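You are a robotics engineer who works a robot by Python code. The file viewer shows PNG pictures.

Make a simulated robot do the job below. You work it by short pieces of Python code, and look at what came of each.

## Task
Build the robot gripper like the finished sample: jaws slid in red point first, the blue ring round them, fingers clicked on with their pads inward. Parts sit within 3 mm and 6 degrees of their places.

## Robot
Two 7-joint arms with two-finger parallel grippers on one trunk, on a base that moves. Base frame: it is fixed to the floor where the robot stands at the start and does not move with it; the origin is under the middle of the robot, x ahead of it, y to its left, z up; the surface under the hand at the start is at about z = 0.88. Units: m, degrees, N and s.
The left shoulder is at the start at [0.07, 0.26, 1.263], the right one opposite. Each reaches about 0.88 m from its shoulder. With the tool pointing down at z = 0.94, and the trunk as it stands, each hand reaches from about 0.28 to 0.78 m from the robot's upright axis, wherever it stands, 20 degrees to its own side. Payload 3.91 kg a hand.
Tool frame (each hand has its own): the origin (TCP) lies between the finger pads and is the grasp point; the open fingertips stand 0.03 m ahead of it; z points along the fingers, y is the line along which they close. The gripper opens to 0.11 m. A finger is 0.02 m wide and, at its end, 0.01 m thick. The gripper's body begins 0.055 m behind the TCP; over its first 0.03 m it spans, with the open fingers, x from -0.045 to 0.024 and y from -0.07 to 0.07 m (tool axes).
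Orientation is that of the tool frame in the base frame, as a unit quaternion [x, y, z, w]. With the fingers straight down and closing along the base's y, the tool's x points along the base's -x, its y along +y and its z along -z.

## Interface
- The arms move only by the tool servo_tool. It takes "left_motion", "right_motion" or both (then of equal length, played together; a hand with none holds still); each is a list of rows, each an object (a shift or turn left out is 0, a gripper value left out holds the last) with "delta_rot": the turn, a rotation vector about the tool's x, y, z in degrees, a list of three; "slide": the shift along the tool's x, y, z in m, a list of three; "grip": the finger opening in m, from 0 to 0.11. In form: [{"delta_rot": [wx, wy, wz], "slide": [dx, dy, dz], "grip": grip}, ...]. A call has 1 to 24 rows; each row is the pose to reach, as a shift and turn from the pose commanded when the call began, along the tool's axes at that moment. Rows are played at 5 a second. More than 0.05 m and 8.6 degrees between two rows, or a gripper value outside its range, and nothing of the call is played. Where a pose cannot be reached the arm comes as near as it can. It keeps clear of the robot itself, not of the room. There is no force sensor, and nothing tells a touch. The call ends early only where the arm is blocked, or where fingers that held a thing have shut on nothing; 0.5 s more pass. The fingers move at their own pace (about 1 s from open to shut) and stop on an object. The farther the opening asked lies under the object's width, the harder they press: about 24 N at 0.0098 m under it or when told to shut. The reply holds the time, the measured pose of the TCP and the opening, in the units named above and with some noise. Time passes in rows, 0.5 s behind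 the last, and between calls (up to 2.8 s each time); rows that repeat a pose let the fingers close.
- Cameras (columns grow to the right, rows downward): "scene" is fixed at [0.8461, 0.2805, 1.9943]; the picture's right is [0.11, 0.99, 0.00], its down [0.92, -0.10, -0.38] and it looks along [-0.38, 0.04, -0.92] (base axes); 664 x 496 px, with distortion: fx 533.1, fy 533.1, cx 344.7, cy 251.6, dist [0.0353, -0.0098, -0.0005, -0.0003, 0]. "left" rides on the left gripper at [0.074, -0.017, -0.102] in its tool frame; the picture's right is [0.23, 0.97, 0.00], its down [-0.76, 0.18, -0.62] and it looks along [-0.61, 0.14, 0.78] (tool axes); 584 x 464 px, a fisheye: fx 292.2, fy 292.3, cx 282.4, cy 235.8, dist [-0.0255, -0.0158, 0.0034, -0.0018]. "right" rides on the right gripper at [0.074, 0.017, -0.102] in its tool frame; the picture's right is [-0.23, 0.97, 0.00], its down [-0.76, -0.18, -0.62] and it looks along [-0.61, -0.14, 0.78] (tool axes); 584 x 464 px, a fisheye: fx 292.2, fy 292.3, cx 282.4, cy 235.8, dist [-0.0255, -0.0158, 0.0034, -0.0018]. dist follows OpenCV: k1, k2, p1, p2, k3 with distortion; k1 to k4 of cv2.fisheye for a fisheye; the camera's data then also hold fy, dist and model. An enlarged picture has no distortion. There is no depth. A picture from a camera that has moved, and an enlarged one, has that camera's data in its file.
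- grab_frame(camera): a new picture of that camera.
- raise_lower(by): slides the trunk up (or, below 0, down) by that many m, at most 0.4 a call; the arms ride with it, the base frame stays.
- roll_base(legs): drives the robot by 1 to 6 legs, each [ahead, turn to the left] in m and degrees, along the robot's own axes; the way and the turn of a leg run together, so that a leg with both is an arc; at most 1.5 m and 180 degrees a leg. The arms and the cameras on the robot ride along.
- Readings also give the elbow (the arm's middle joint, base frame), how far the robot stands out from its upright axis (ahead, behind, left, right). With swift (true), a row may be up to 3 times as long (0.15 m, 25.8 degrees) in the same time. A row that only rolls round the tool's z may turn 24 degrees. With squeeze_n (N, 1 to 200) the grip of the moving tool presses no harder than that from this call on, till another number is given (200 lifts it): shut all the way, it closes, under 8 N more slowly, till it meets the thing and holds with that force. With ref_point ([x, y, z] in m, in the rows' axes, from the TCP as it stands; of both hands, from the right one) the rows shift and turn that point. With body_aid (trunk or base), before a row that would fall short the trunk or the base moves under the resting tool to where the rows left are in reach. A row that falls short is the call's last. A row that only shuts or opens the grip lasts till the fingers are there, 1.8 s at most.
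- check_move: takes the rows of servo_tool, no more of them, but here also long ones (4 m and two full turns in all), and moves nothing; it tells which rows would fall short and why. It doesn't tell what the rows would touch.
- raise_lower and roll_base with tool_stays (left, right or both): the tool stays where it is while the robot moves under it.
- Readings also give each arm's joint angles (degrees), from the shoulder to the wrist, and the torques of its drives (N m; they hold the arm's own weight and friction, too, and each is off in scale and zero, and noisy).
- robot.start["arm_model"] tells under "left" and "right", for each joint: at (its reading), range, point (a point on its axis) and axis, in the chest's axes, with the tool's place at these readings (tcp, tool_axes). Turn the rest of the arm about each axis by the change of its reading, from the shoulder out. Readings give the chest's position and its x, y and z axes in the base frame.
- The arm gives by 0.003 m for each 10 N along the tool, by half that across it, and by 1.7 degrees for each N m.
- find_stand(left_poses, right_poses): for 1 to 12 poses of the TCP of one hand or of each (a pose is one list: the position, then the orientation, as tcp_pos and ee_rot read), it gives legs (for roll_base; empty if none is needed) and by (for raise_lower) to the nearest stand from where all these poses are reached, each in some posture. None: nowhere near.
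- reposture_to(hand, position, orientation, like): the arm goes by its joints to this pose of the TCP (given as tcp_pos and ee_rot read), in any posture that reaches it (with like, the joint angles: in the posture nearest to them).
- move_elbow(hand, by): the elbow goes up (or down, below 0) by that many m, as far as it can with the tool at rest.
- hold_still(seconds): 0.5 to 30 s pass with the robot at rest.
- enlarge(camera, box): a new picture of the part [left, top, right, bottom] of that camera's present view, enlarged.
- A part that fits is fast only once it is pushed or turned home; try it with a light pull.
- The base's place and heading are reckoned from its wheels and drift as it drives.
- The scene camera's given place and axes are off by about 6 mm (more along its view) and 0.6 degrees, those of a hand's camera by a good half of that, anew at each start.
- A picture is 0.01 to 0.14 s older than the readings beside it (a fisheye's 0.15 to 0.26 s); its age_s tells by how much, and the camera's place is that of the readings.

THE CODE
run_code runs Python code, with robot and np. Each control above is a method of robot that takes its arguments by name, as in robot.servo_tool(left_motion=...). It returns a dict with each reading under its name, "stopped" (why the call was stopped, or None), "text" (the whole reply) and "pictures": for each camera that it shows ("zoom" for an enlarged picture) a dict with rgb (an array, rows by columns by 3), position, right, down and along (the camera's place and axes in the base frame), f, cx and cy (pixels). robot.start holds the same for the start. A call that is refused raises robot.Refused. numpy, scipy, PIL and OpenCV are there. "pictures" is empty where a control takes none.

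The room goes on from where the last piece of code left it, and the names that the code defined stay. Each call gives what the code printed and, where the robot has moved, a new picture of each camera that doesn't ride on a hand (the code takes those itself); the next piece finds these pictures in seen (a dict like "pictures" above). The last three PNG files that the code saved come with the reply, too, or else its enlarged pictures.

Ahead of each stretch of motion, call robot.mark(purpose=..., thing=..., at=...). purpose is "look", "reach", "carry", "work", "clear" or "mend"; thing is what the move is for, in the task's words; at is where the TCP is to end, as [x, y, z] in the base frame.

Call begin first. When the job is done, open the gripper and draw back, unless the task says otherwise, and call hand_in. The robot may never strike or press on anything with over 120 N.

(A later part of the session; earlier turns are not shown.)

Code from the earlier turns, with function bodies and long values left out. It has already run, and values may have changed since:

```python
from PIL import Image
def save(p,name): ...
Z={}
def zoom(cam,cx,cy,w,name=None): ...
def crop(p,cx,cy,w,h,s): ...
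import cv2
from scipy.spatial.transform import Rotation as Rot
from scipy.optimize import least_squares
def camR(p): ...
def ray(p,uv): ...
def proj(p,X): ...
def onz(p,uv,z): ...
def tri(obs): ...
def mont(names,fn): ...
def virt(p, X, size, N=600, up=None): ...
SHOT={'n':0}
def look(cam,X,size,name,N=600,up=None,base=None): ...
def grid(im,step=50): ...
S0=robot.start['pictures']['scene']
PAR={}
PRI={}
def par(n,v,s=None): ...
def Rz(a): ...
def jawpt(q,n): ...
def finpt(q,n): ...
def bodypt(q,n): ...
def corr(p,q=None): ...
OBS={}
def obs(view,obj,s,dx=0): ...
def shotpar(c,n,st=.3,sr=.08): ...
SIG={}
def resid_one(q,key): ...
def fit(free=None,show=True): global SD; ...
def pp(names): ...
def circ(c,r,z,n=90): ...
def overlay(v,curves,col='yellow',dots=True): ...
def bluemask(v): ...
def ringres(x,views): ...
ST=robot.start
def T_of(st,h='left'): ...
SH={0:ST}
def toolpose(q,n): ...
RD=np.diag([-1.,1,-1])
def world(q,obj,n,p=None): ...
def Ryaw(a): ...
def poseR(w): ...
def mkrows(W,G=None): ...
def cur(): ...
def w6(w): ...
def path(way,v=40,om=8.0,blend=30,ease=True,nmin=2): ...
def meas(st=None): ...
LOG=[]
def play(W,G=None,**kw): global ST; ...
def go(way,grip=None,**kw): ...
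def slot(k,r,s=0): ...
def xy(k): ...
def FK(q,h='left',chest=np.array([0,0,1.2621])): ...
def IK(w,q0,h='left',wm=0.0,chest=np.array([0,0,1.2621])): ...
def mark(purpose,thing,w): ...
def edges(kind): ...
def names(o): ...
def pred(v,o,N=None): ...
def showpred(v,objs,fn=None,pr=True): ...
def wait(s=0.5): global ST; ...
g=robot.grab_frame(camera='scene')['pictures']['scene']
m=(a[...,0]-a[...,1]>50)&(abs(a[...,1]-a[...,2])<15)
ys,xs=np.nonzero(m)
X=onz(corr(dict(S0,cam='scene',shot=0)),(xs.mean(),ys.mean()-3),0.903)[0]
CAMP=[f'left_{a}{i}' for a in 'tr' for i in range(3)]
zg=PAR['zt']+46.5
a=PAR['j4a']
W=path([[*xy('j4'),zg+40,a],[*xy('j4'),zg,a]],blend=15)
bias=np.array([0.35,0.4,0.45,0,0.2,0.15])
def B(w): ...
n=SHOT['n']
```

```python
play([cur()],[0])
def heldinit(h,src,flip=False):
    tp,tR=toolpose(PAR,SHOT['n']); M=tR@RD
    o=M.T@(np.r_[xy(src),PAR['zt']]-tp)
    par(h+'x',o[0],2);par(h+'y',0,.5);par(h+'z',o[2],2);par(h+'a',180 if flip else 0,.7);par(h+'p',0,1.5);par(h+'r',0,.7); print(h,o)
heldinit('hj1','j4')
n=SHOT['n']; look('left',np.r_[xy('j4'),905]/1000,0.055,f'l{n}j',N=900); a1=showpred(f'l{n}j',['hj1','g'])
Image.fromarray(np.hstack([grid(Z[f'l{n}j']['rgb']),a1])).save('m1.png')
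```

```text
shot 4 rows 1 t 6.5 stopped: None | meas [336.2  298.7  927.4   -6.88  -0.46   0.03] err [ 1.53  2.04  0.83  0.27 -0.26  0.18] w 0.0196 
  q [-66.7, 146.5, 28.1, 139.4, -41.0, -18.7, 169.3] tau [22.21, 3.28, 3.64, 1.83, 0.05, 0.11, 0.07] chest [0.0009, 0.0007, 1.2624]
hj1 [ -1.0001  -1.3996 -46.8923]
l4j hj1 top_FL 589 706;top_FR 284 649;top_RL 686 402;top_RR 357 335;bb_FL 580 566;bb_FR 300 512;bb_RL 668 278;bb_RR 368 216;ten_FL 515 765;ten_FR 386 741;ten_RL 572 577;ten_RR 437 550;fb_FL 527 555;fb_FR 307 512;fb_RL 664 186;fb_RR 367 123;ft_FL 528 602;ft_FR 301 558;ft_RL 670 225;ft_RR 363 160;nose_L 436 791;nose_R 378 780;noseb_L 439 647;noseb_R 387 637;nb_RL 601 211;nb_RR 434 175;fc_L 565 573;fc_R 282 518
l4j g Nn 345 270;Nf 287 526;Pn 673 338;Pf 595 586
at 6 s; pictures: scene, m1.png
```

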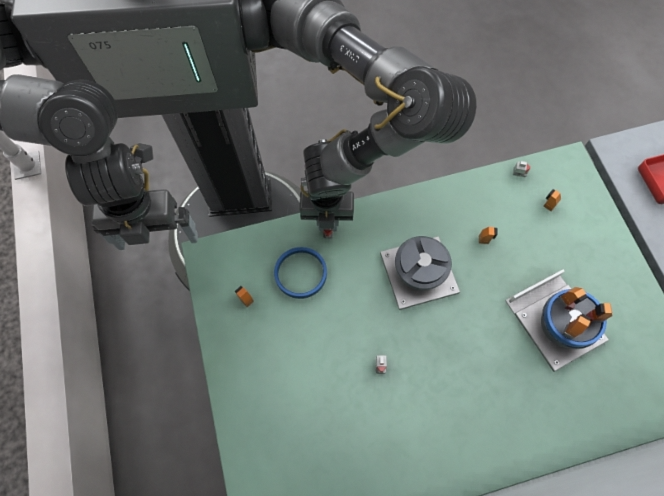

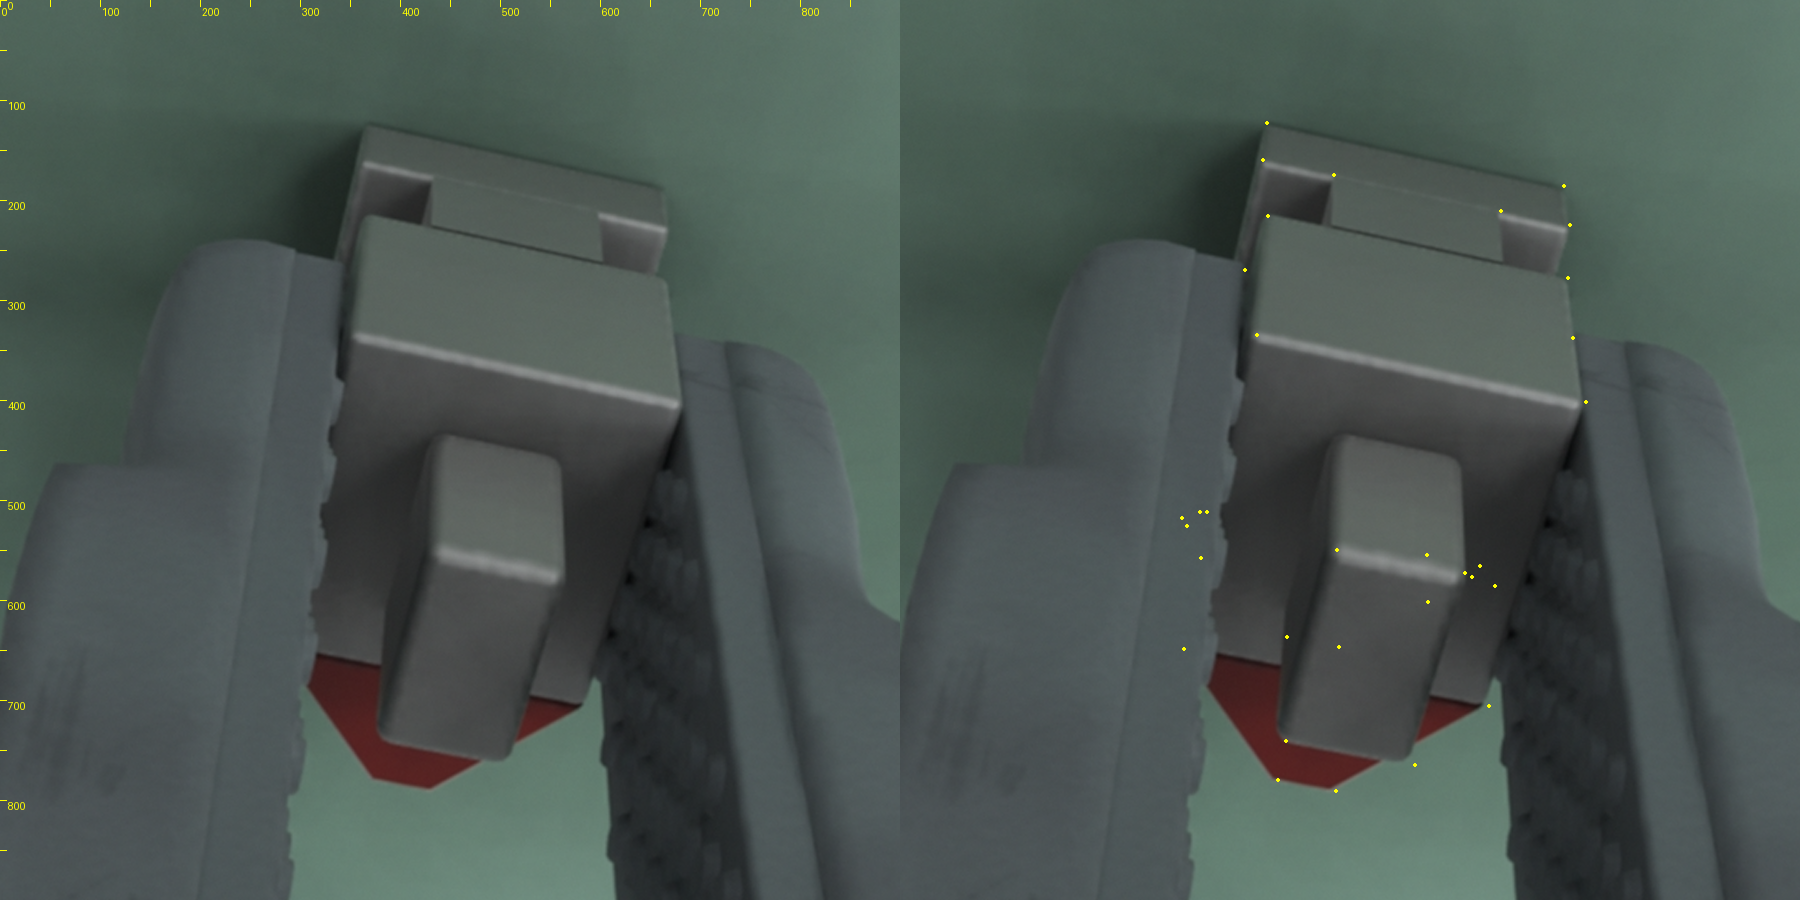

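```python
obs('l4j','hj1','top_RR 353 336;top_RL 682 404;top_FL 584 705;bb_RR 365 214;bb_RL 666 278;ft_RR 361 163;ft_RL 668 229;fb_RR 366 123;fb_RL 664 186;nb_RR 433 177;nb_RL 598 213;nose_L 431 790;nose_R 373 779;ten_RR 432 550;ten_RL 565 578;ten_FL 508 764;ten_FR 378 739'); SIG['l4j']=2.5
def place(h,target,z,ang,flip=False):
    # TCP pose that puts the held part's origin at target (xy,z) with heading ang
    yaw=ang-PAR[h+'a']
    o=Rz(yaw)@[PAR[h+'x'],PAR[h+'y'],PAR[h+'z']]
    return np.r_[np.r_[target,z]-o,yaw]
def inw(k): return (PAR['ba']+120*'ABC'.index(k))%360-180
zf=PAR['bz']-PAR['bh']
w1=place('hj1',slot('A',105),zf+8,inw('A')); w2=place('hj1',slot('A',73),zf+3,inw('A')); print(w1,w2)
c=cur(); mark('carry','jaw',w2)
go([c+[0,4,45,0,0,0],B(w1),B(w2)],blend=25,v=34)
n=SHOT['n']; look('left',np.r_[slot('A',50),zf+10]/1000,0.1,f'l{n}j',N=1000); showpred(f'l{n}j',['hj1','b'],'m1.png')
look('scene',np.r_[slot('A',45),zf+10]/1000,0.1,f's{n}j',N=900); showpred(f's{n}j',['hj1','b'],'m2.png')
look('right',np.r_[slot('A',55),zf+10]/1000,0.09,f'r{n}j',N=900); showpred(f'r{n}j',['hj1','b'],'m3.png')
```

```text
[ 357.5433  473.045  1005.2228    9.6865] [ 389.0871  478.4293 1000.2228    9.6865]
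shot 5 rows 10 t 8.9 stopped: None | meas [390.   479.7  999.8    9.63  -0.21  -0.25] err [ 1.26  1.67  0.03 -0.05 -0.01 -0.1 ] w 0.0196 
  q [-38.9, 122.4, 12.7, 120.8, -51.5, 6.7, 147.6] tau [18.36, 15.5, 6.34, -1.08, 0.08, 0.09, 0.14] chest [0.0007, 0.0011, 1.2624]
l5j hj1 top_FL 641 589;top_FR 423 548;top_RL 714 370;top_RR 477 322;bb_FL 634 489;bb_FR 433 450;bb_RL 700 281;bb_RR 483 235;ten_FL 590 631;ten_FR 498 613;ten_RL 632 496;ten_RR 535 477;fb_FL 594 481;fb_FR 436 450;fb_RL 697 213;fb_RR 481 167;ft_FL 596 515;ft_FR 432 483;ft_RL 701 242;ft_RR 479 195;nose_L 531 649;nose_R 490 642;noseb_L 532 547;noseb_R 494 540;nb_RL 651 231;nb_RR 530 205;fc_L 622 494;fc_R 419 454
l5j b m_AL 421 524;m_AR 577 554;m_BL 58 993;c_AL 431 560;c_AR 550 582;c_BL 82 978;c_BR 37 911;fl_AL 382 455;fl_AR 617 501;fl_BL 105 938;fl_BR 16 802;fl_CL 763 931;u_AL 425 492;u_AR 576 522;u_BL 69 957;u_BR 12 872;u_CL 746 996;wedge 363 843
s5j hj1 top_FL 512 212;top_FR 346 254;top_RL 446 34;top_RR 281 75;bb_FL 492 271;bb_FR 329 313;bb_RL 427 95;bb_RR 265 136;ten_FL 464 141;ten_FR 399 157;ten_RL 425 35;ten_RR 361 51;fb_FL 490 395;fb_FR 349 432;fb_RL 417 146;fb_RR 244 189;ft_FL 498 373;ft_FR 356 409;ft_RL 424 122;ft_RR 251 166;nose_L 471 299;nose_R 439 307;noseb_L 452 357;noseb_R 420 366;nb_RL 384 132;nb_RR 290 156;fc_L 505 344;fc_R 331 389
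s5j b m_AL 364 417;m_AR 498 382;c_AL 391 445;c_AR 494 418;fl_AL 313 481;fl_AR 526 425;u_AL 358 438;u_AR 491 402;wedge 511 777
r5j hj1 top_FL 660 528;top_FR 544 512;top_RL 744 316;top_RR 629 294;bb_FL 545 467;bb_FR 427 450;bb_RL 627 258;bb_RR 510 235;ten_FL 738 534;ten_FR 693 528;ten_RL 788 407;ten_RR 744 400;fb_FL 407 493;fb_FR 303 480;fb_RL 530 207;fb_RR 404 181;ft_FL 450 517;ft_FR 347 504;ft_RL 574 229;ft_RR 449 204;nose_L 581 605;nose_R 559 602;noseb_L 467 542;noseb_R 444 539;nb_RL 546 224;nb_RR 478 210;fc_L 473 491;fc_R 346 473
r5j b m_AL 362 542;m_AR 460 554;c_AL 359 581;c_AR 434 590;fl_AL 238 498;fl_AR 398 518;u_AL 321 519;u_AR 420 532
at 9 s; pictures: scene, m1.png, m2.png, m3.png
```

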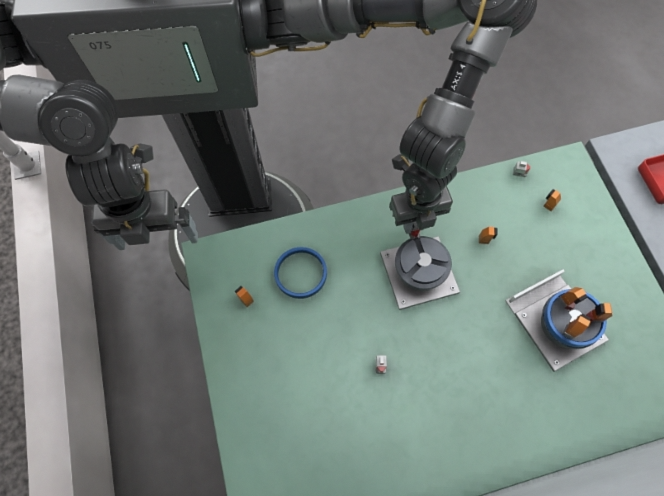

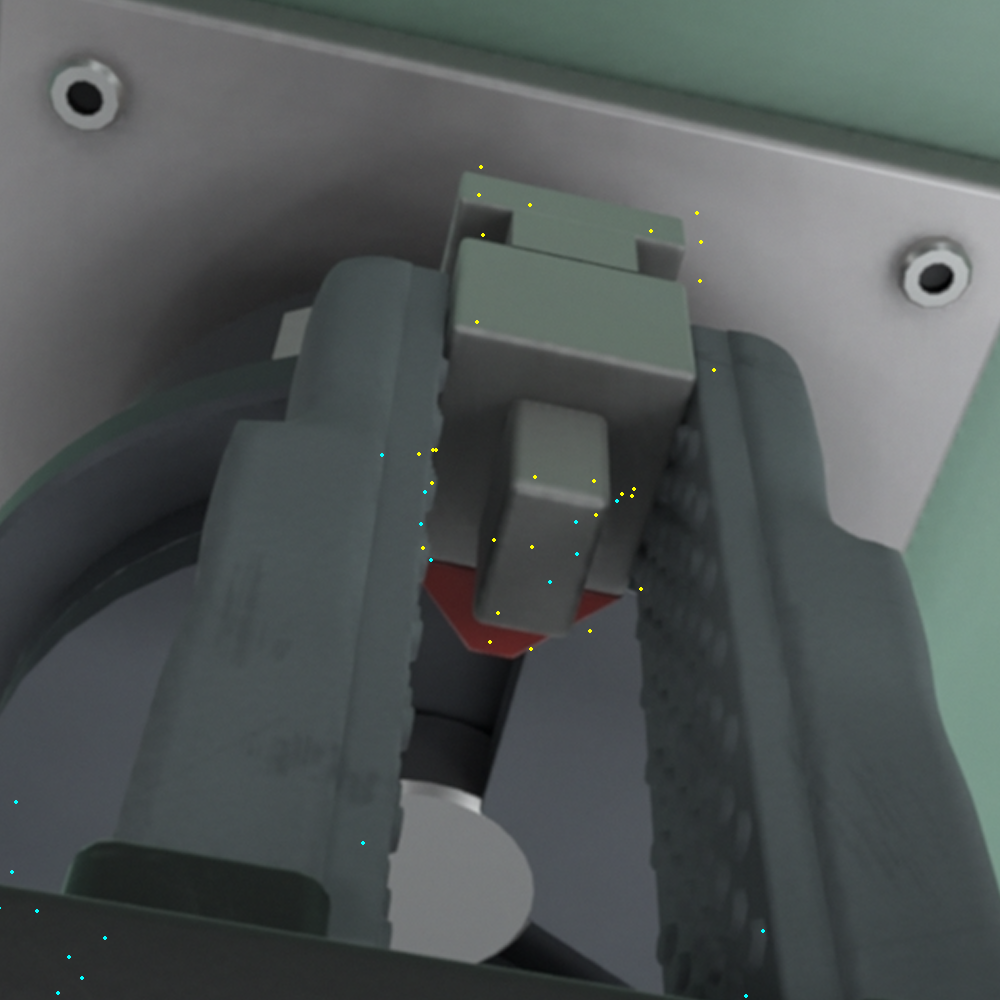

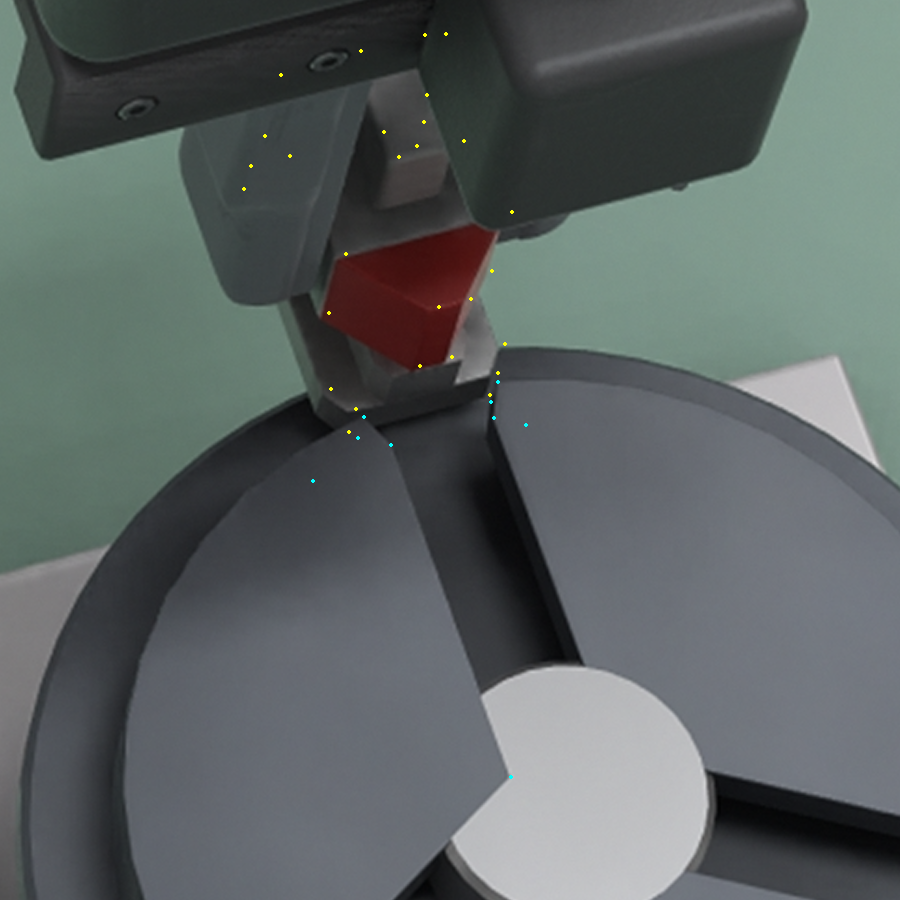

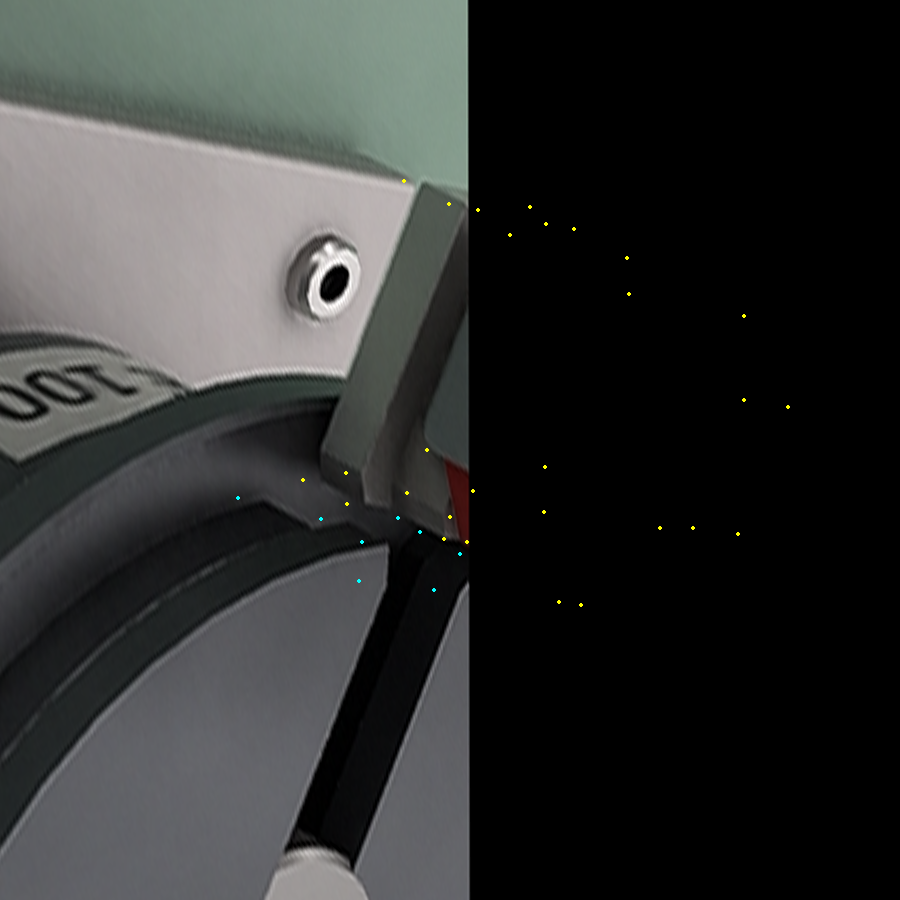

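```python
for v in ['l0j1','l1tip','l2j1','l3j','l4j','l5j']:
    p=Z[v+'_raw']; tp,tR=T_of(SH[p['shot']])
    print(v,(tR.T@(p['position']-tp)*1000).round(2),Rot.from_matrix(tR.T@camR(p)).as_rotvec(degrees=True).round(2),p['age_s'],p['position'])
for v in ['r0j1','r1j1','r2j1','r5j']:
    p=Z[v+'_raw']; tp,tR=T_of(SH[p['shot']],'right')
    print(v,(tR.T@(p['position']-tp)*1000).round(2),Rot.from_matrix(tR.T@camR(p)).as_rotvec(degrees=True).round(2),p['position'],Rot.from_matrix(camR(p)).as_rotvec(degrees=True).round(2))
print(ST['text'])
for i in range(3):
    p=robot.grab_frame(camera='left')['pictures']['left']; print(p['position'],p['along'],p['age_s'])
```

```text
l0j1 [  73.5  -16.8 -101.8] [-32.47 -25.83  73.67] 0.232 [0.3229 0.408  1.2637]
l1tip [  74.17  -16.98 -101.83] [-32.45 -25.87  73.59] 0.238 [0.2557 0.3929 1.07  ]
l2j1 [  74.2   -16.83 -101.83] [-32.42 -25.92  73.66] 0.24 [0.2556 0.3932 1.0698]
l3j [  73.95  -17.   -101.8 ] [-32.51 -25.75  73.88] 0.238 [0.2607 0.2914 1.0293]
l4j [  73.95  -16.99 -101.7 ] [-32.52 -25.74  73.9 ] 0.241 [0.2608 0.2915 1.0292]
l5j [  74.53  -18.67 -103.49] [-32.63 -25.79  73.75] 0.23 [0.3192 0.4492 1.1031]
r0j1 [  72.63   16.65 -100.45] [-27.5  -34.57  98.61] [0.3837 0.021  1.2969] [114.84  91.16  31.83]
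r1j1 [  72.53   16.66 -100.46] [-27.49 -34.56  98.62] [0.3841 0.0209 1.297 ] [114.85  91.16  31.82]
r2j1 [  72.63   16.65 -100.35] [-27.47 -34.57  98.61] [0.3839 0.0213 1.2967] [114.83  91.16  31.8 ]
r5j [  73.74   17.65 -100.25] [-27.63 -34.68  98.51] [0.3832 0.023  1.2981] [114.67  91.15  31.98]
t: 8.9
left_tcp_pos: [0.39, 0.4797, 0.9998]
left_ee_rot: [-0.084, 0.997, -0.002, 0.002]
left_width: 0.0196
left_joint angles: [-38.9, 122.4, 12.7, 120.8, -51.5, 6.7, 147.6]
left_joint torques: [18.36, 15.5, 6.34, -1.08, 0.08, 0.09, 0.14]
left_elbow: [0.2233, 0.5756, 1.4061]
right_tcp_pos: [0.4567, 0.0052, 1.1977]
right_ee_rot: [0.001, 1.0, 0.0, -0.001]
right_width: 0.1102
right_joint angles: [127.9, -0.1, -103.6, 96.1, -71.8, 36.2, -172.5]
right_joint torques: [19.57, 4.0, 5.84, -3.69, -0.17, 0.25, 0.07]
right_elbow: [0.3725, -0.2282, 1.4885]
left joints allow a turn about the tool's z of: [320.0, -20.0]
trunk travel left (down, up): [-0.773, 0.167]
robot x, y, heading: [0.002, 0.0006, -0.1]
stands out: [0.504, 0.284, 0.661, 0.323]
chest position: [0.0007, 0.0011, 1.2624]
chest axes: [[1.0, 0.0001, 0.0001], [-0.0001, 1.0, -0.0005], [-0.0001, 0.0005, 1.0]]
[0.3192 0.4492 1.1031] [ 0.5787  0.2398 -0.7795] 0.23
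[0.3192 0.4492 1.1031] [ 0.5787  0.2398 -0.7795] 0.23
[0.3192 0.4492 1.1031] [ 0.5787  0.2398 -0.7795] 0.23
at 9 s; pictures: none, as the robot has not moved
```

```python
wait(0.5)
def chk(v,h='left'):
    p=Z[v+'_raw']; tp,tR=T_of(SH[p['shot']],h)
    print(v,(tR.T@(p['position']-tp)*1000).round(2),Rot.from_matrix(tR.T@camR(p)).as_rotvec(degrees=True).round(2),p['position'],tp)
n=SHOT['n']; look('left',np.r_[slot('A',50),zf+10]/1000,0.1,f'l{n}j',N=1000); showpred(f'l{n}j',['hj1','b'],'m1.png')
look('scene',np.r_[slot('A',45),zf+10]/1000,0.1,f's{n}j',N=900); showpred(f's{n}j',['hj1','b'],'m2.png')
look('right',np.r_[slot('A',55),zf+10]/1000,0.09,f'r{n}j',N=900); showpred(f'r{n}j',['hj1','b'],'m3.png')
chk(f'l{n}j');chk(f'r{n}j','right'); print(ST['text'])
```

```text
shot 6 t 9.4 meas [390.1  479.5  999.7    9.63  -0.21  -0.25] err [ 1.36  1.47 -0.07 -0.05 -0.01 -0.1 ] w 0.0196
l6j hj1 top_FL 639 589;top_FR 421 547;top_RL 712 370;top_RR 475 321;bb_FL 631 489;bb_FR 431 449;bb_RL 698 280;bb_RR 481 235;ten_FL 587 630;ten_FR 495 613;ten_RL 630 496;ten_RR 533 477;fb_FL 592 481;fb_FR 434 450;fb_RL 694 213;fb_RR 479 167;ft_FL 593 514;ft_FR 430 483;ft_RL 699 242;ft_RR 477 194;nose_L 529 649;nose_R 488 641;noseb_L 530 547;noseb_R 492 539;nb_RL 649 231;nb_RR 528 205;fc_L 620 494;fc_R 417 454
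l6j b m_AL 421 524;m_AR 577 554;m_BL 58 993;c_AL 431 560;c_AR 550 582;c_BL 81 977;c_BR 37 911;fl_AL 382 455;fl_AR 617 501;fl_BL 104 938;fl_BR 16 802;fl_CL 762 931;u_AL 425 492;u_AR 576 522;u_BL 68 957;u_BR 11 872;u_CL 745 996;wedge 362 843
s6j hj1 top_FL 510 213;top_FR 344 255;top_RL 444 35;top_RR 279 76;bb_FL 490 272;bb_FR 327 314;bb_RL 426 96;bb_RR 263 137;ten_FL 462 142;ten_FR 398 159;ten_RL 423 37;ten_RR 359 53;fb_FL 488 396;fb_FR 348 433;fb_RL 415 147;fb_RR 243 191;ft_FL 496 374;ft_FR 354 411;ft_RL 422 124;ft_RR 249 167;nose_L 469 300;nose_R 437 309;noseb_L 450 359;noseb_R 418 367;nb_RL 383 134;nb_RR 289 157;fc_L 504 346;fc_R 329 391
s6j b m_AL 364 417;m_AR 498 382;c_AL 391 445;c_AR 494 418;fl_AL 313 481;fl_AR 526 425;u_AL 358 438;u_AR 491 402;wedge 511 777
r6j hj1 top_FL 658 528;top_FR 541 512;top_RL 742 316;top_RR 626 294;bb_FL 543 467;bb_FR 425 450;bb_RL 625 258;bb_RR 508 235;ten_FL 736 534;ten_FR 691 528;ten_RL 786 407;ten_RR 742 400;fb_FL 405 494;fb_FR 301 480;fb_RL 528 207;fb_RR 402 181;ft_FL 448 517;ft_FR 345 504;ft_RL 572 229;ft_RR 447 204;nose_L 579 605;nose_R 556 602;noseb_L 465 542;noseb_R 442 539;nb_RL 544 224;nb_RR 476 210;fc_L 471 491;fc_R 343 473
r6j b m_AL 362 542;m_AR 460 554;c_AL 359 581;c_AR 434 590;fl_AL 238 498;fl_AR 398 518;u_AL 321 519;u_AR 420 532
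l6j [  74.53  -18.67 -103.49] [-32.62 -25.77  73.73] [0.3193 0.449  1.103 ] [0.3901 0.4795 0.9997]
r6j [  73.74   17.65 -100.15] [-27.62 -34.66  98.51] [0.3835 0.0229 1.2979] [0.457  0.0051 1.1976]
t: 9.4
left_tcp_pos: [0.3901, 0.4795, 0.9997]
left_ee_rot: [-0.084, 0.997, -0.002, 0.002]
left_width: 0.0196
left_joint angles: [-38.8, 122.3, 12.7, 120.9, -51.5, 6.7, 147.6]
left_joint torques: [18.02, 15.53, 6.36, -1.03, 0.06, 0.2, 0.07]
left_elbow: [0.2233, 0.5756, 1.4061]
right_tcp_pos: [0.457, 0.0051, 1.1976]
right_ee_rot: [0.001, 1.0, 0.0, -0.001]
right_width: 0.1102
right_joint angles: [127.8, -0.2, -103.6, 96.1, -71.8, 36.2, -172.5]
right_joint torques: [19.42, 4.44, 5.85, -3.73, -0.15, 0.27, 0.02]
right_elbow: [0.3725, -0.2282, 1.4885]
trunk travel left (down, up): [-0.773, 0.167]
robot x, y, heading: [0.002, 0.0006, -0.1]
stands out: [0.504, 0.284, 0.661, 0.323]
chest position: [0.001, 0.001, 1.2624]
chest axes: [[1.0, 0.0, -0.0002], [0.0, 1.0, -0.0004], [0.0002, 0.0004, 1.0]]
at 9 s; pictures: scene, m1.png, m2.png, m3.png
```

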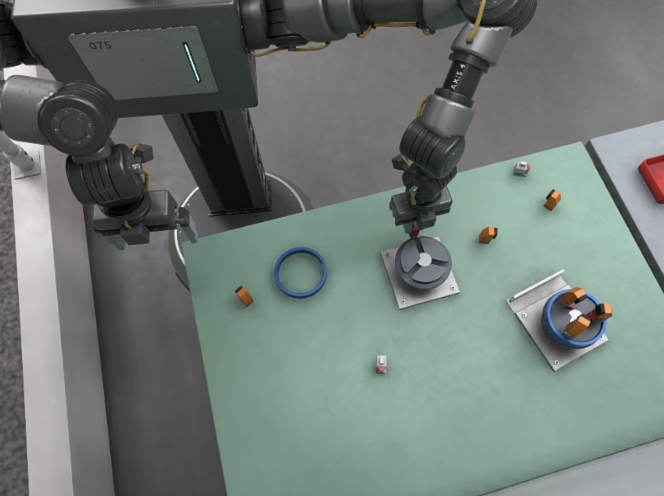

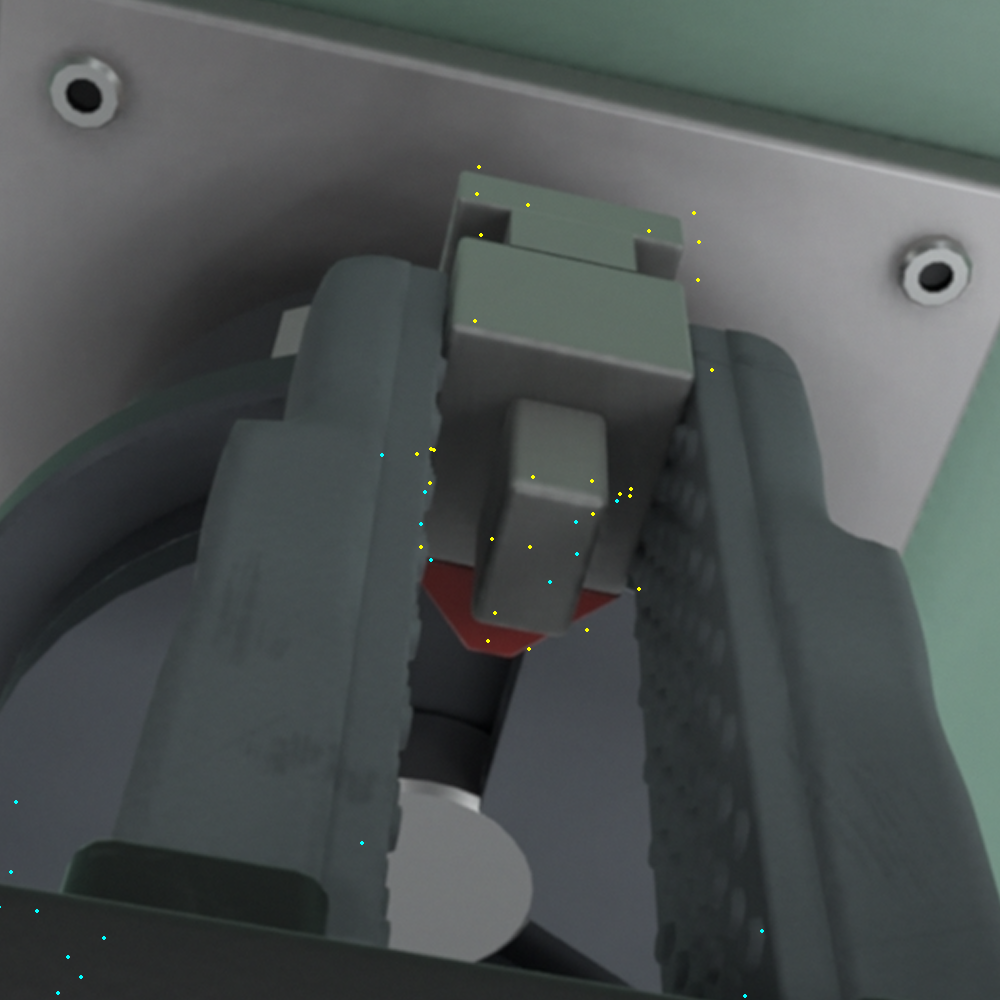

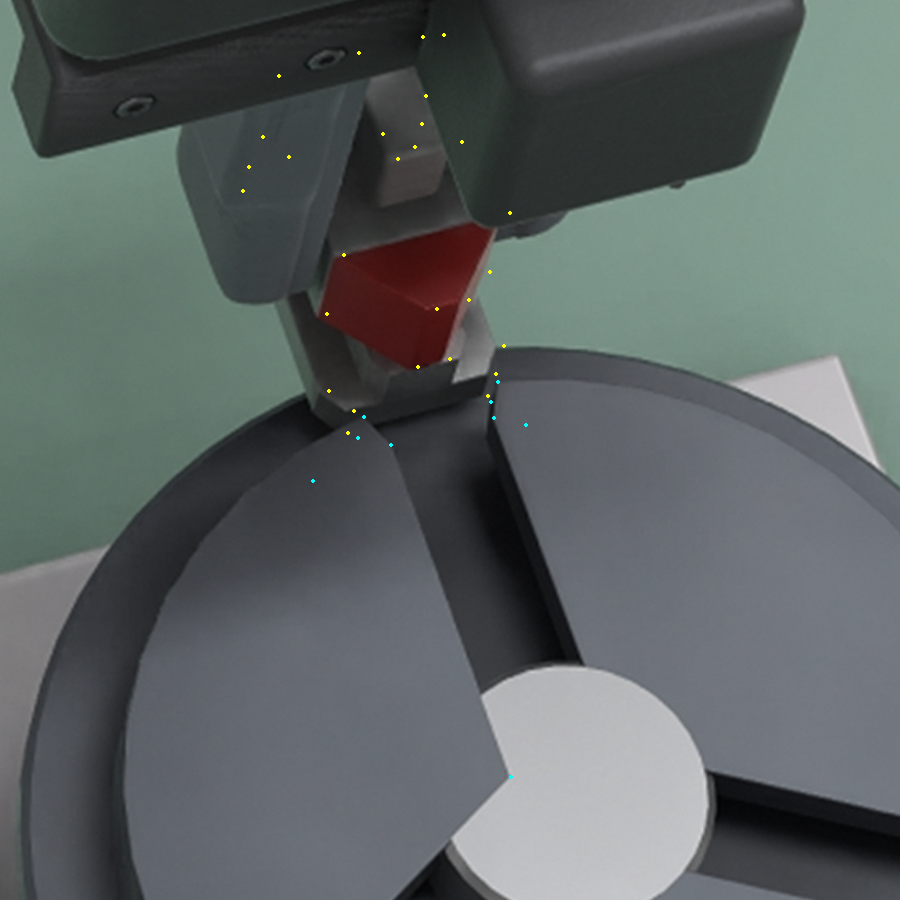

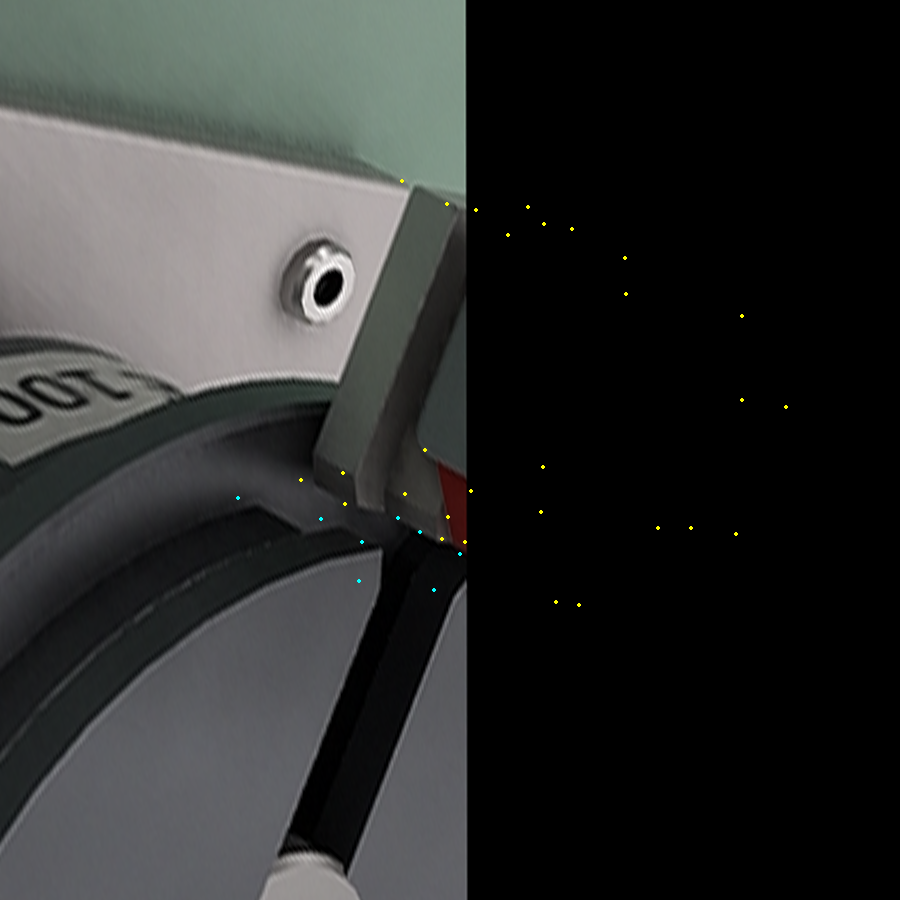

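```python
for n in SH: print(n,SH[n]['right_tcp_pos'],SH[n]['chest position'],SH[n]['chest axes'][2])
CM={0:np.array([396.5,424.8,1162,0,0,0]),1:LOG[0][0],2:LOG[0][0],3:LOG[1][0],4:LOG[2][0],5:LOG[3][0],6:LOG[3][0]}
MT=np.array([74,-17,-102.]); MR=Rot.from_rotvec([-32.5,-25.8,73.75],degrees=True).as_matrix()
def rv(v): return cv2.Rodrigues(np.radians(np.array(v,float)))[0]
def vr(R): return np.degrees(cv2.Rodrigues(R)[0].ravel())
def v3(q,k): return np.array([q.get(k+str(i),0) for i in range(3)])
CMR={}
def toolpose(q,n):
    if n not in CMR: CMR[n]=poseR(CM[n])
    return CM[n][:3]+v3(q,'cmd_t')+v3(q,f'left{n}_t'), rv(v3(q,f'left{n}_r')+v3(q,'cmd_r'))@CMR[n]
def campose(q,n):
    tp,tR=toolpose(q,n); return tp+tR@(MT+MR@v3(q,'left_t')), tR@MR@rv(v3(q,'left_r'))
def corr(p,q=None):
    q=q or PAR; c=p['cam']
    if 'Rrel' not in p:
        p['R0']=p.get('R0',camR(p)); p['Rrel']=p['R0'].T@camR(p)
    R0=p['R0']
    if c=='left': o,R=campose(q,p['shot']); o=o/1000
    else:
        k=f"{c}{p['shot']}"; o=np.array(p['position'])+(R0@v3(q,c+'_t')+v3(q,k+'_t'))/1000; R=rv(v3(q,k+'_r'))@R0@rv(v3(q,c+'_r'))
    R=R@p['Rrel']; r=dict(p); r.update(position=o,right=R[:,0],down=R[:,1],along=R[:,2]); return r
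CR={}
for v in ['l0j1','l1tip','l2j1','l3j','l4j','l5j','l6j']:
    p=Z[v+'_raw']; CR[p['shot']]=(p['position']*1000,camR(p))
for i in range(3): par(f'cmd_t{i}',0,.5); par(f'cmd_r{i}',0,.05)
LS=[0,1,2,4,6]
for n in LS: shotpar('left',n,*((1.5,.4) if n in(3,4) else (.6,.2)))
for n in (0,2,6): shotpar('right',n,.7,.15)
def readres(q,n):
    tp,tR=toolpose(q,n); mp,mR=T_of(SH[n]); cp,cR=CR[n]
    return np.r_[(mp*1000-tp)/.8,vr(mR@tR.T)/.2,(cp-tp-tR@MT)/.8,vr(cR@(tR@MR).T)/.2]
def deps(k,q):
    class D(dict):
        def __getitem__(s,x): used.add(x); return dict.__getitem__(s,x)
        def get(s,x,d=None): used.add(x); return dict.get(s,x,d)
    used=set(); blockres(D(q),k); return used
def blockres(q,k):
    if k[0]=='read': return readres(q,k[1])
    if k[0]=='extra': return EXTRA[k[1]](q)
    return resid_one(q,k).ravel()/SIG.get(k[0],1.5)
EXTRA={}
def fit(show=3,iters=8):
    global SD
    N=list(PAR); ix={n:i for i,n in enumerate(N)}; BL=list(OBS)+[('read',n) for n in LS]+[('extra',k) for k in EXTRA]
    DP={k:[n for n in deps(k,PAR) if n in ix] for k in BL}
    for it in range(iters):
        H=np.eye(len(N))*1e-8; g=np.zeros(len(N))
        for k in BL:
            r=blockres(PAR,k); J=[]
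            for n in DP[k]:
                PAR[n]+=1e-3; J.append((blockres(PAR,k)-r)/1e-3); PAR[n]-=1e-3
            J=np.array(J).T; w=1/np.sqrt(1+(r/2)**2); I=[ix[n] for n in DP[k]]
            H[np.ix_(I,I)]+=J.T@(J*w[:,None]); g[I]+=J.T@(w*r)
        for n,(m,s) in PRI.items(): H[ix[n],ix[n]]+=1/s**2; g[ix[n]]+=(PAR[n]-m)/s**2
        d=-np.linalg.solve(H,g)
        for n in N: PAR[n]+=float(d[ix[n]])
        if np.abs(d).max()<.01: break
    global COV,IX
    COV=np.linalg.inv(H); IX=ix; SD=dict(zip(N,np.sqrt(np.diag(COV))))
    for k in list(OBS)[-show:]:
        r=resid_one(PAR,k); e=np.linalg.norm(r,axis=1); print(k,'rms %.1f'%np.sqrt((e**2).mean()),'mean',r.mean(0).round(1),[(OBS[k][i][0],r[i].round()) for i in np.where(e>5)[0]])
for n,(dx,dy) in dict(p1=(-56,-56),p2=(-56,56),p3=(56,-56),p4=(56,56)).items():
    X=Rz(9.7)@[dx,dy,0]+[PAR['bx'],PAR['by'],894]
    for a,x in zip('xyz',X): par(n+a,x,10)
def bolts(v,ns,R=40):
    L=[]
    for n in ns:
        u=proj(corr(Z[v]),world(PAR,'pt',n)/1000)[0]; x0,y0=max(0,int(u[0]-R)),max(0,int(u[1]-R))
        g=Z[v]['rgb'][y0:int(u[1]+R),x0:int(u[0]+R)].mean(-1); m=(g<g.min()+.3*(np.percentile(g,97)-g.min())).astype(np.uint8)
        k,lab,st,ce=cv2.connectedComponentsWithStats(m); j=lab[np.unravel_index(cv2.GaussianBlur(g,(0,0),3).argmin(),g.shape)]
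        L.append((n,tuple(ce[j]+[x0,y0]))); print(v,n,'pred',u.round(),'found',(ce[j]+[x0,y0]).round(1),st[j,2:])
    OBS[(v,'pt')]=L
bolts('s0plate',['p1','p3','p4'],22);bolts('l0plate',['p1','p2','p3'],16);bolts('r0plate',['p1','p2','p3'],22);bolts('l6j',['p1','p2']);bolts('l1tip',['p1'],20)
obs('r6j','pt','p2 328 288')
obs('l6j','hj1','top_RR 451 327;top_RL 694 378;top_FL 622 595;bb_RR 459 238;bb_RL 683 285;ft_RR 457 200;ft_RL 684 249;fb_RR 460 171;fb_RL 681 218;nb_RR 510 210;nb_RL 634 238;nose_L 512 657;nose_R 469 649;ten_RR 510 484;ten_RL 607 504;ten_FL 567 638;ten_FR 472 620')
obs('s6j','hj1','top_FR 334 257;bb_FR 318 316;nose_R 427 309;noseb_R 409 368;noseb_L 441 360;fc_R 317 392;ft_FR 344 411;fb_FR 337 432;ft_FL 487 374;fc_L 495 346')
obs('r6j','hj1','fb_RR 415 185;ft_RR 461 209;ft_FR 357 507;bb_FR 437 462')
obs('r6j','b','m_AL 382 549;c_AL 379 588;fl_AL 257 506;u_AL 341 526')
for v in ('l6j','s6j','r6j'): SIG[v]=2
fit(12); pp(CAMP+['cmd_t0','cmd_t1','cmd_t2','zt','bx','by','bz','ba','bh','jW','gz']+['hj1'+a for a in 'xyzapr'])
for n in LS: print(n,v3(PAR,f'left{n}_t').round(2),v3(PAR,f'left{n}_r').round(2),(readres(PAR,n)*np.repeat([.8,.2,.8,.2],3)).round(2))
def heldpose(q,h,n):
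    tp,tR=toolpose(q,n); Rh=Rot.from_euler('zyx',[q[h+'a'],q[h+'p'],q[h+'r']],degrees=True).as_matrix()
    return tp+tR@RD@[q[h+'x'],q[h+'y'],q[h+'z']], tR@RD@Rh
def inslot(q,h,n,k):
    o,R=heldpose(q,h,n); Rs=Rz(q['ba']+120*'ABC'.index(k)+180)
    return np.r_[Rs.T@(o-[q['bx'],q['by'],q['bz']-q['bh']]),vr(Rs.T@R)]
def withsd(f):
    v=f(PAR); J=np.zeros((len(v),len(IX)))
    for n,i in IX.items():
        PAR[n]+=1e-3; J[:,i]=(f(PAR)-v)/1e-3; PAR[n]-=1e-3
    print('rel (inward,left,up,roll,pitch,yaw)',v.round(2),'+-',np.sqrt(np.diag(J@COV@J.T)).round(2)); return v
withsd(lambda q:inslot(q,'hj1',6,'A'))
```

```text
0 [0.4561, 0.0042, 1.1963] [0.001, 0.0008, 1.2621] [0.0001, 0.0002, 1.0]
1 [0.4564, 0.0041, 1.1964] [0.0011, 0.0004, 1.2619] [0.0002, -0.0001, 1.0]
2 [0.4563, 0.0045, 1.1962] [0.001, 0.0008, 1.262] [0.0002, 0.0003, 1.0]
3 [0.4564, 0.0046, 1.1961] [0.0011, 0.0009, 1.2624] [0.0002, 0.0004, 1.0]
4 [0.4563, 0.0044, 1.1962] [0.0009, 0.0007, 1.2624] [0.0001, 0.0001, 1.0]
5 [0.4567, 0.0052, 1.1977] [0.0007, 0.0011, 1.2624] [-0.0001, 0.0005, 1.0]
6 [0.457, 0.0051, 1.1976] [0.001, 0.001, 1.2624] [0.0002, 0.0004, 1.0]
s0plate p1 pred [175. 342.] found [169.4 340.3] [ 18  17 248]
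s0plate p3 pred [333. 803.] found [329.9 807.8] [ 19  18 279]
s0plate p4 pred [810. 665.] found [813.8 667.2] [ 19  17 257]
l0plate p1 pred [274. 225.] found [268.7 221. ] [ 20  19 293]
l0plate p2 pred [793. 285.] found [795.4 281.7] [ 18  18 248]
l0plate p3 pred [228. 696.] found [222.8 699.4] [ 17  14 181]
r0plate p1 pred [353. 245.] found [348.6 240.9] [ 18  23 295]
r0plate p2 pred [704. 285.] found [705.2 281.7] [ 14  18 171]
r0plate p3 pred [207. 747.] found [201.3 749.2] [ 17  18 212]
l6j p1 pred [ 92. 111.] found [83.4 95.6] [ 34  32 849]
l6j p2 pred [931. 290.] found [935.9 277.2] [ 32  27 669]
l1tip p1 pred [617. 698.] found [605.  695.3] [ 21  18 298]
('l1tip', 'g') rms 2.1 mean [-0.1 -1.1] []
('l4j', 'hj1') rms 1.7 mean [-0.3  1. ] []
('s0plate', 'pt') rms 0.3 mean [-0.1  0.2] []
('l0plate', 'pt') rms 0.8 mean [-0.3 -0.4] []
('r0plate', 'pt') rms 0.8 mean [-0.   0.5] []
('l6j', 'pt') rms 0.8 mean [ 0.3 -0.5] []
('l1tip', 'pt') rms 1.0 mean [ 0.9 -0.3] []
('r6j', 'pt') rms 0.6 mean [0.6 0.2] []
('l6j', 'hj1') rms 1.9 mean [ 0.3 -0.8] []
('s6j', 'hj1') rms 1.2 mean [0.1 0.1] []
('r6j', 'hj1') rms 3.9 mean [ 0.3 -1.4] [('bb_FR', array([ 1., -8.]))]
('r6j', 'b') rms 1.0 mean [-0.5  0.3] []
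left_t0=-0.05±0.27; left_t1=-1.76±0.39; left_t2=-1.20±0.52; left_r0=-0.14±0.09; left_r1=-0.01±0.09; left_r2=-0.32±0.08; cmd_t0=0.37±0.31; cmd_t1=0.29±0.31; cmd_t2=0.22±0.31; zt=880.49±0.71; bx=460.36±0.41; by=490.69±0.38; bz=962.95±0.62; ba=189.73±0.12; bh=12.64±0.16; jW=19.50±0.07; gz=29.91±0.47; hj1x=-0.18±0.19; hj1y=-0.05±0.11; hj1z=-47.35±0.57; hj1a=0.13±0.16; hj1p=0.14±0.16; hj1r=0.19±0.13
0 [-0.39 -0.04 -0.23] [ 0.01 -0.03 -0.02] [-0.08 -0.25 -0.08 -0.02  0.02  0.01  0.46 -0.03 -0.25 -0.08  0.01  0.08]
1 [-0.04  0.13  0.14] [0.14 0.13 0.01] [ 0.08 -0.16  0.19  0.1   0.06 -0.09  0.03 -0.16  0.1  -0.02  0.04  0.03]
2 [0.28 0.02 0.12] [0.09 0.04 0.08] [-0.34  0.25  0.01  0.16  0.15 -0.06 -0.22  0.27  0.04 -0.    0.14 -0.02]
4 [1.04 1.53 0.41] [-0.21  0.18  0.17] [ 0.12  0.23  0.21 -0.06 -0.01  0.09  0.18  0.21 -0.09  0.03  0.04 -0.03]
6 [0.5  0.06 0.22] [ 0.01 -0.01 -0.03] [ 0.5   1.12 -0.51 -0.03 -0.1  -0.03  0.05 -0.51  0.88  0.07 -0.14  0.01]
rel (inward,left,up,roll,pitch,yaw) [-71.91  -0.38   2.55  -0.01   0.03   0.06] +- [0.18 0.12 0.24 0.15 0.17 0.17]
at 9 s; pictures: none, as the robot has not moved
```

```python
SO=['top_FL 672 206;top_FR 571 269;top_RR 527 201;top_RL 626 136;base_RR 358 258;base_FR 440 381;knee_RR 441 182;knee_RL 541 120',
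'top_FL 897 451;top_FR 881 322;top_RR 957 321;top_RL 972 450;base_FL 753 555;base_RL 888 553',
'top_FL 603 508;top_FR 721 571;top_RR 691 641;top_RL 572 577;base_RL 413 735;base_RR 528 797']
SJ=['top_RR 353 253;bb_RR 317 282;bb_FR 406 412;nose_R 516 402;nose_L 536 389','bb_FL 717 587','top_RL 409 738;top_RR 526 802;bb_RL 373 767']
ps=corr(Z['s0sample']); zf=PAR['bz']-PAR['bh']
def f(x):
    r=[]
    for k,da in enumerate((0,-120,120)):
        for S,fn,rr,z in ((SO,finpt,x[3],zf+PAR['jH']+x[5]),(SJ,jawpt,x[4],zf)):
            for it in S[k].split(';'):
                n,u,v=it.split(); X=Rz(x[2]+da)@(fn(PAR,n)-[rr,0,0])+[x[0],x[1],z]; r+=list(proj(ps,X/1000)[0]-[float(u),float(v)])
    return r
s=least_squares(f,[617,760,25,35,35,0],loss='soft_l1'); print(s.x,np.sqrt(np.mean(s.fun**2)))
```

```text
[614.2682 770.4264  21.7108  36.3545  36.9743  -0.6098] 1.4132927650861777
at 9 s; pictures: none, as the robot has not moved
```

```python
_play=play
def play(W,G=None,**kw):
    r=_play(W,G,**kw); CM[SHOT['n']]=cur(); return r
def addshot(st=.6,sr=.2):
    n=SHOT['n']; CM.setdefault(n,cur()); p=robot.grab_frame(camera='left')['pictures']['left']; CR[n]=(p['position']*1000,camR(p))
    if n not in LS: LS.append(n); shotpar('left',n,st,sr)
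    r=readres(PAR,n)*np.repeat([.8,.2,.8,.2],3); k=2/.64/(2/.64+1/st**2); kr=2/.04/(2/.04+1/sr**2)
    for i in range(3): PAR[f'left{n}_t{i}']+=k*(r[i]+r[6+i])/2; PAR[f'left{n}_r{i}']+=kr*(r[3+i]+r[9+i])/2
    return n
def off(c,ang,u=0,v=0,w=0,yaw=0): return w6(c)+np.r_[Rz(ang)@[u,v,w],yaw,0,0]
c=cur(); A=inw('A')
W=[off(c,A,.3,.3,-1.6),off(c,A,1,.38,-2.45)]+[off(c,A,u,.38,-2.45) for u in (2.5,5,9,14,20,26,31,34.5,36.3)]
mark('work','jaw',W[-1]); play(W)
n=addshot(1,.3); look('left',np.r_[slot('A',30),zf+15]/1000,0.1,f'l{n}j',N=1000); showpred(f'l{n}j',['hj1','b'],'m1.png')
look('scene',np.r_[slot('A',25),zf+15]/1000,0.1,f's{n}j',N=900); showpred(f's{n}j',['hj1','b'],'m2.png')
look('right',np.r_[slot('A',35),zf+10]/1000,0.09,f'r{n}j',N=900); showpred(f'r{n}j',['hj1','b'],'m3.png')
```

```text
shot 7 rows 11 t 11.9 stopped: None | meas [425.4  485.   997.2    9.63  -0.22  -0.13] err [ 0.95  0.46 -0.12 -0.05 -0.02  0.02] w 0.0196 
  q [-43.9, 125.8, 15.4, 113.4, -49.3, 10.5, 145.6] tau [19.05, 14.57, 6.3, -2.14, 0.13, 0.14, 0.08] chest [0.0009, 0.0006, 1.2624]
l7j hj1 top_FL 580 664;top_FR 380 625;top_RL 645 464;top_RR 428 419;bb_FL 576 572;bb_FR 392 535;bb_RL 634 383;bb_RR 437 340;ten_FL 531 702;ten_FR 446 686;ten_RL 569 579;ten_RR 480 561;fb_FL 542 564;fb_FR 397 535;fb_RL 633 322;fb_RR 437 279;ft_FL 542 595;ft_FR 393 565;ft_RL 637 348;ft_RR 434 304;nose_L 480 719;nose_R 442 712;noseb_L 483 624;noseb_R 449 618;nb_RL 591 338;nb_RR 481 314;fc_L 567 576;fc_R 380 539
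l7j b m_AL 461 322;m_AR 623 357;m_BL 69 865;m_BR 10 767;m_CL 784 906;m_CR 687 972;c_AL 471 363;c_AR 593 390;c_BL 94 847;c_BR 49 772;c_CL 749 897;c_CR 676 949;fl_AL 417 269;fl_AR 658 322;fl_BL 118 819;fl_BR 29 665;fl_CL 793 807;fl_CR 646 912;u_AL 463 297;u_AR 620 331;u_BL 81 832;u_BR 23 735;u_CL 777 872;u_CR 683 938;wedge 390 691
s7j hj1 top_FL 538 371;top_FR 373 415;top_RL 472 191;top_RR 308 234;bb_FL 518 426;bb_FR 355 469;bb_RL 453 247;bb_RR 290 290;ten_FL 491 304;ten_FR 427 321;ten_RL 452 197;ten_RR 388 214;fb_FL 516 547;fb_FR 375 585;fb_RL 442 295;fb_RR 269 340;ft_FL 523 526;ft_FR 382 564;ft_RL 449 273;ft_RR 276 318;nose_L 498 460;nose_R 466 468;noseb_L 478 514;noseb_R 446 522;nb_RL 410 283;nb_RR 316 308;fc_L 531 497;fc_R 357 544
s7j b m_AL 300 274;m_AR 432 239;m_BR 163 896;c_AL 327 302;c_AR 429 275;c_BR 200 882;c_CR 890 786;fl_AL 249 338;fl_AR 461 282;fl_CR 885 886;u_AL 293 294;u_AR 426 259;wedge 445 630
r7j hj1 top_FL 581 663;top_FR 460 657;top_RL 663 455;top_RR 543 443;bb_FL 470 597;bb_FR 348 589;bb_RL 549 392;bb_RR 428 378;ten_FL 654 676;ten_FR 608 674;ten_RL 703 552;ten_RR 657 548;fb_FL 336 619;fb_FR 228 613;fb_RL 455 337;fb_RR 325 321;ft_FL 378 644;ft_FR 271 639;ft_RL 499 361;ft_RR 368 346;nose_L 502 742;nose_R 478 741;noseb_L 391 674;noseb_R 367 673;nb_RL 469 358;nb_RR 399 349;fc_L 400 618;fc_R 269 610
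r7j b m_AL 440 357;m_AR 539 369;c_AL 438 397;c_AR 514 405;fl_AL 316 314;fl_AR 476 333;fl_CL 479 868;u_AL 400 335;u_AR 499 346;wedge 293 776
at 12 s; pictures: scene, m1.png, m2.png, m3.png
```

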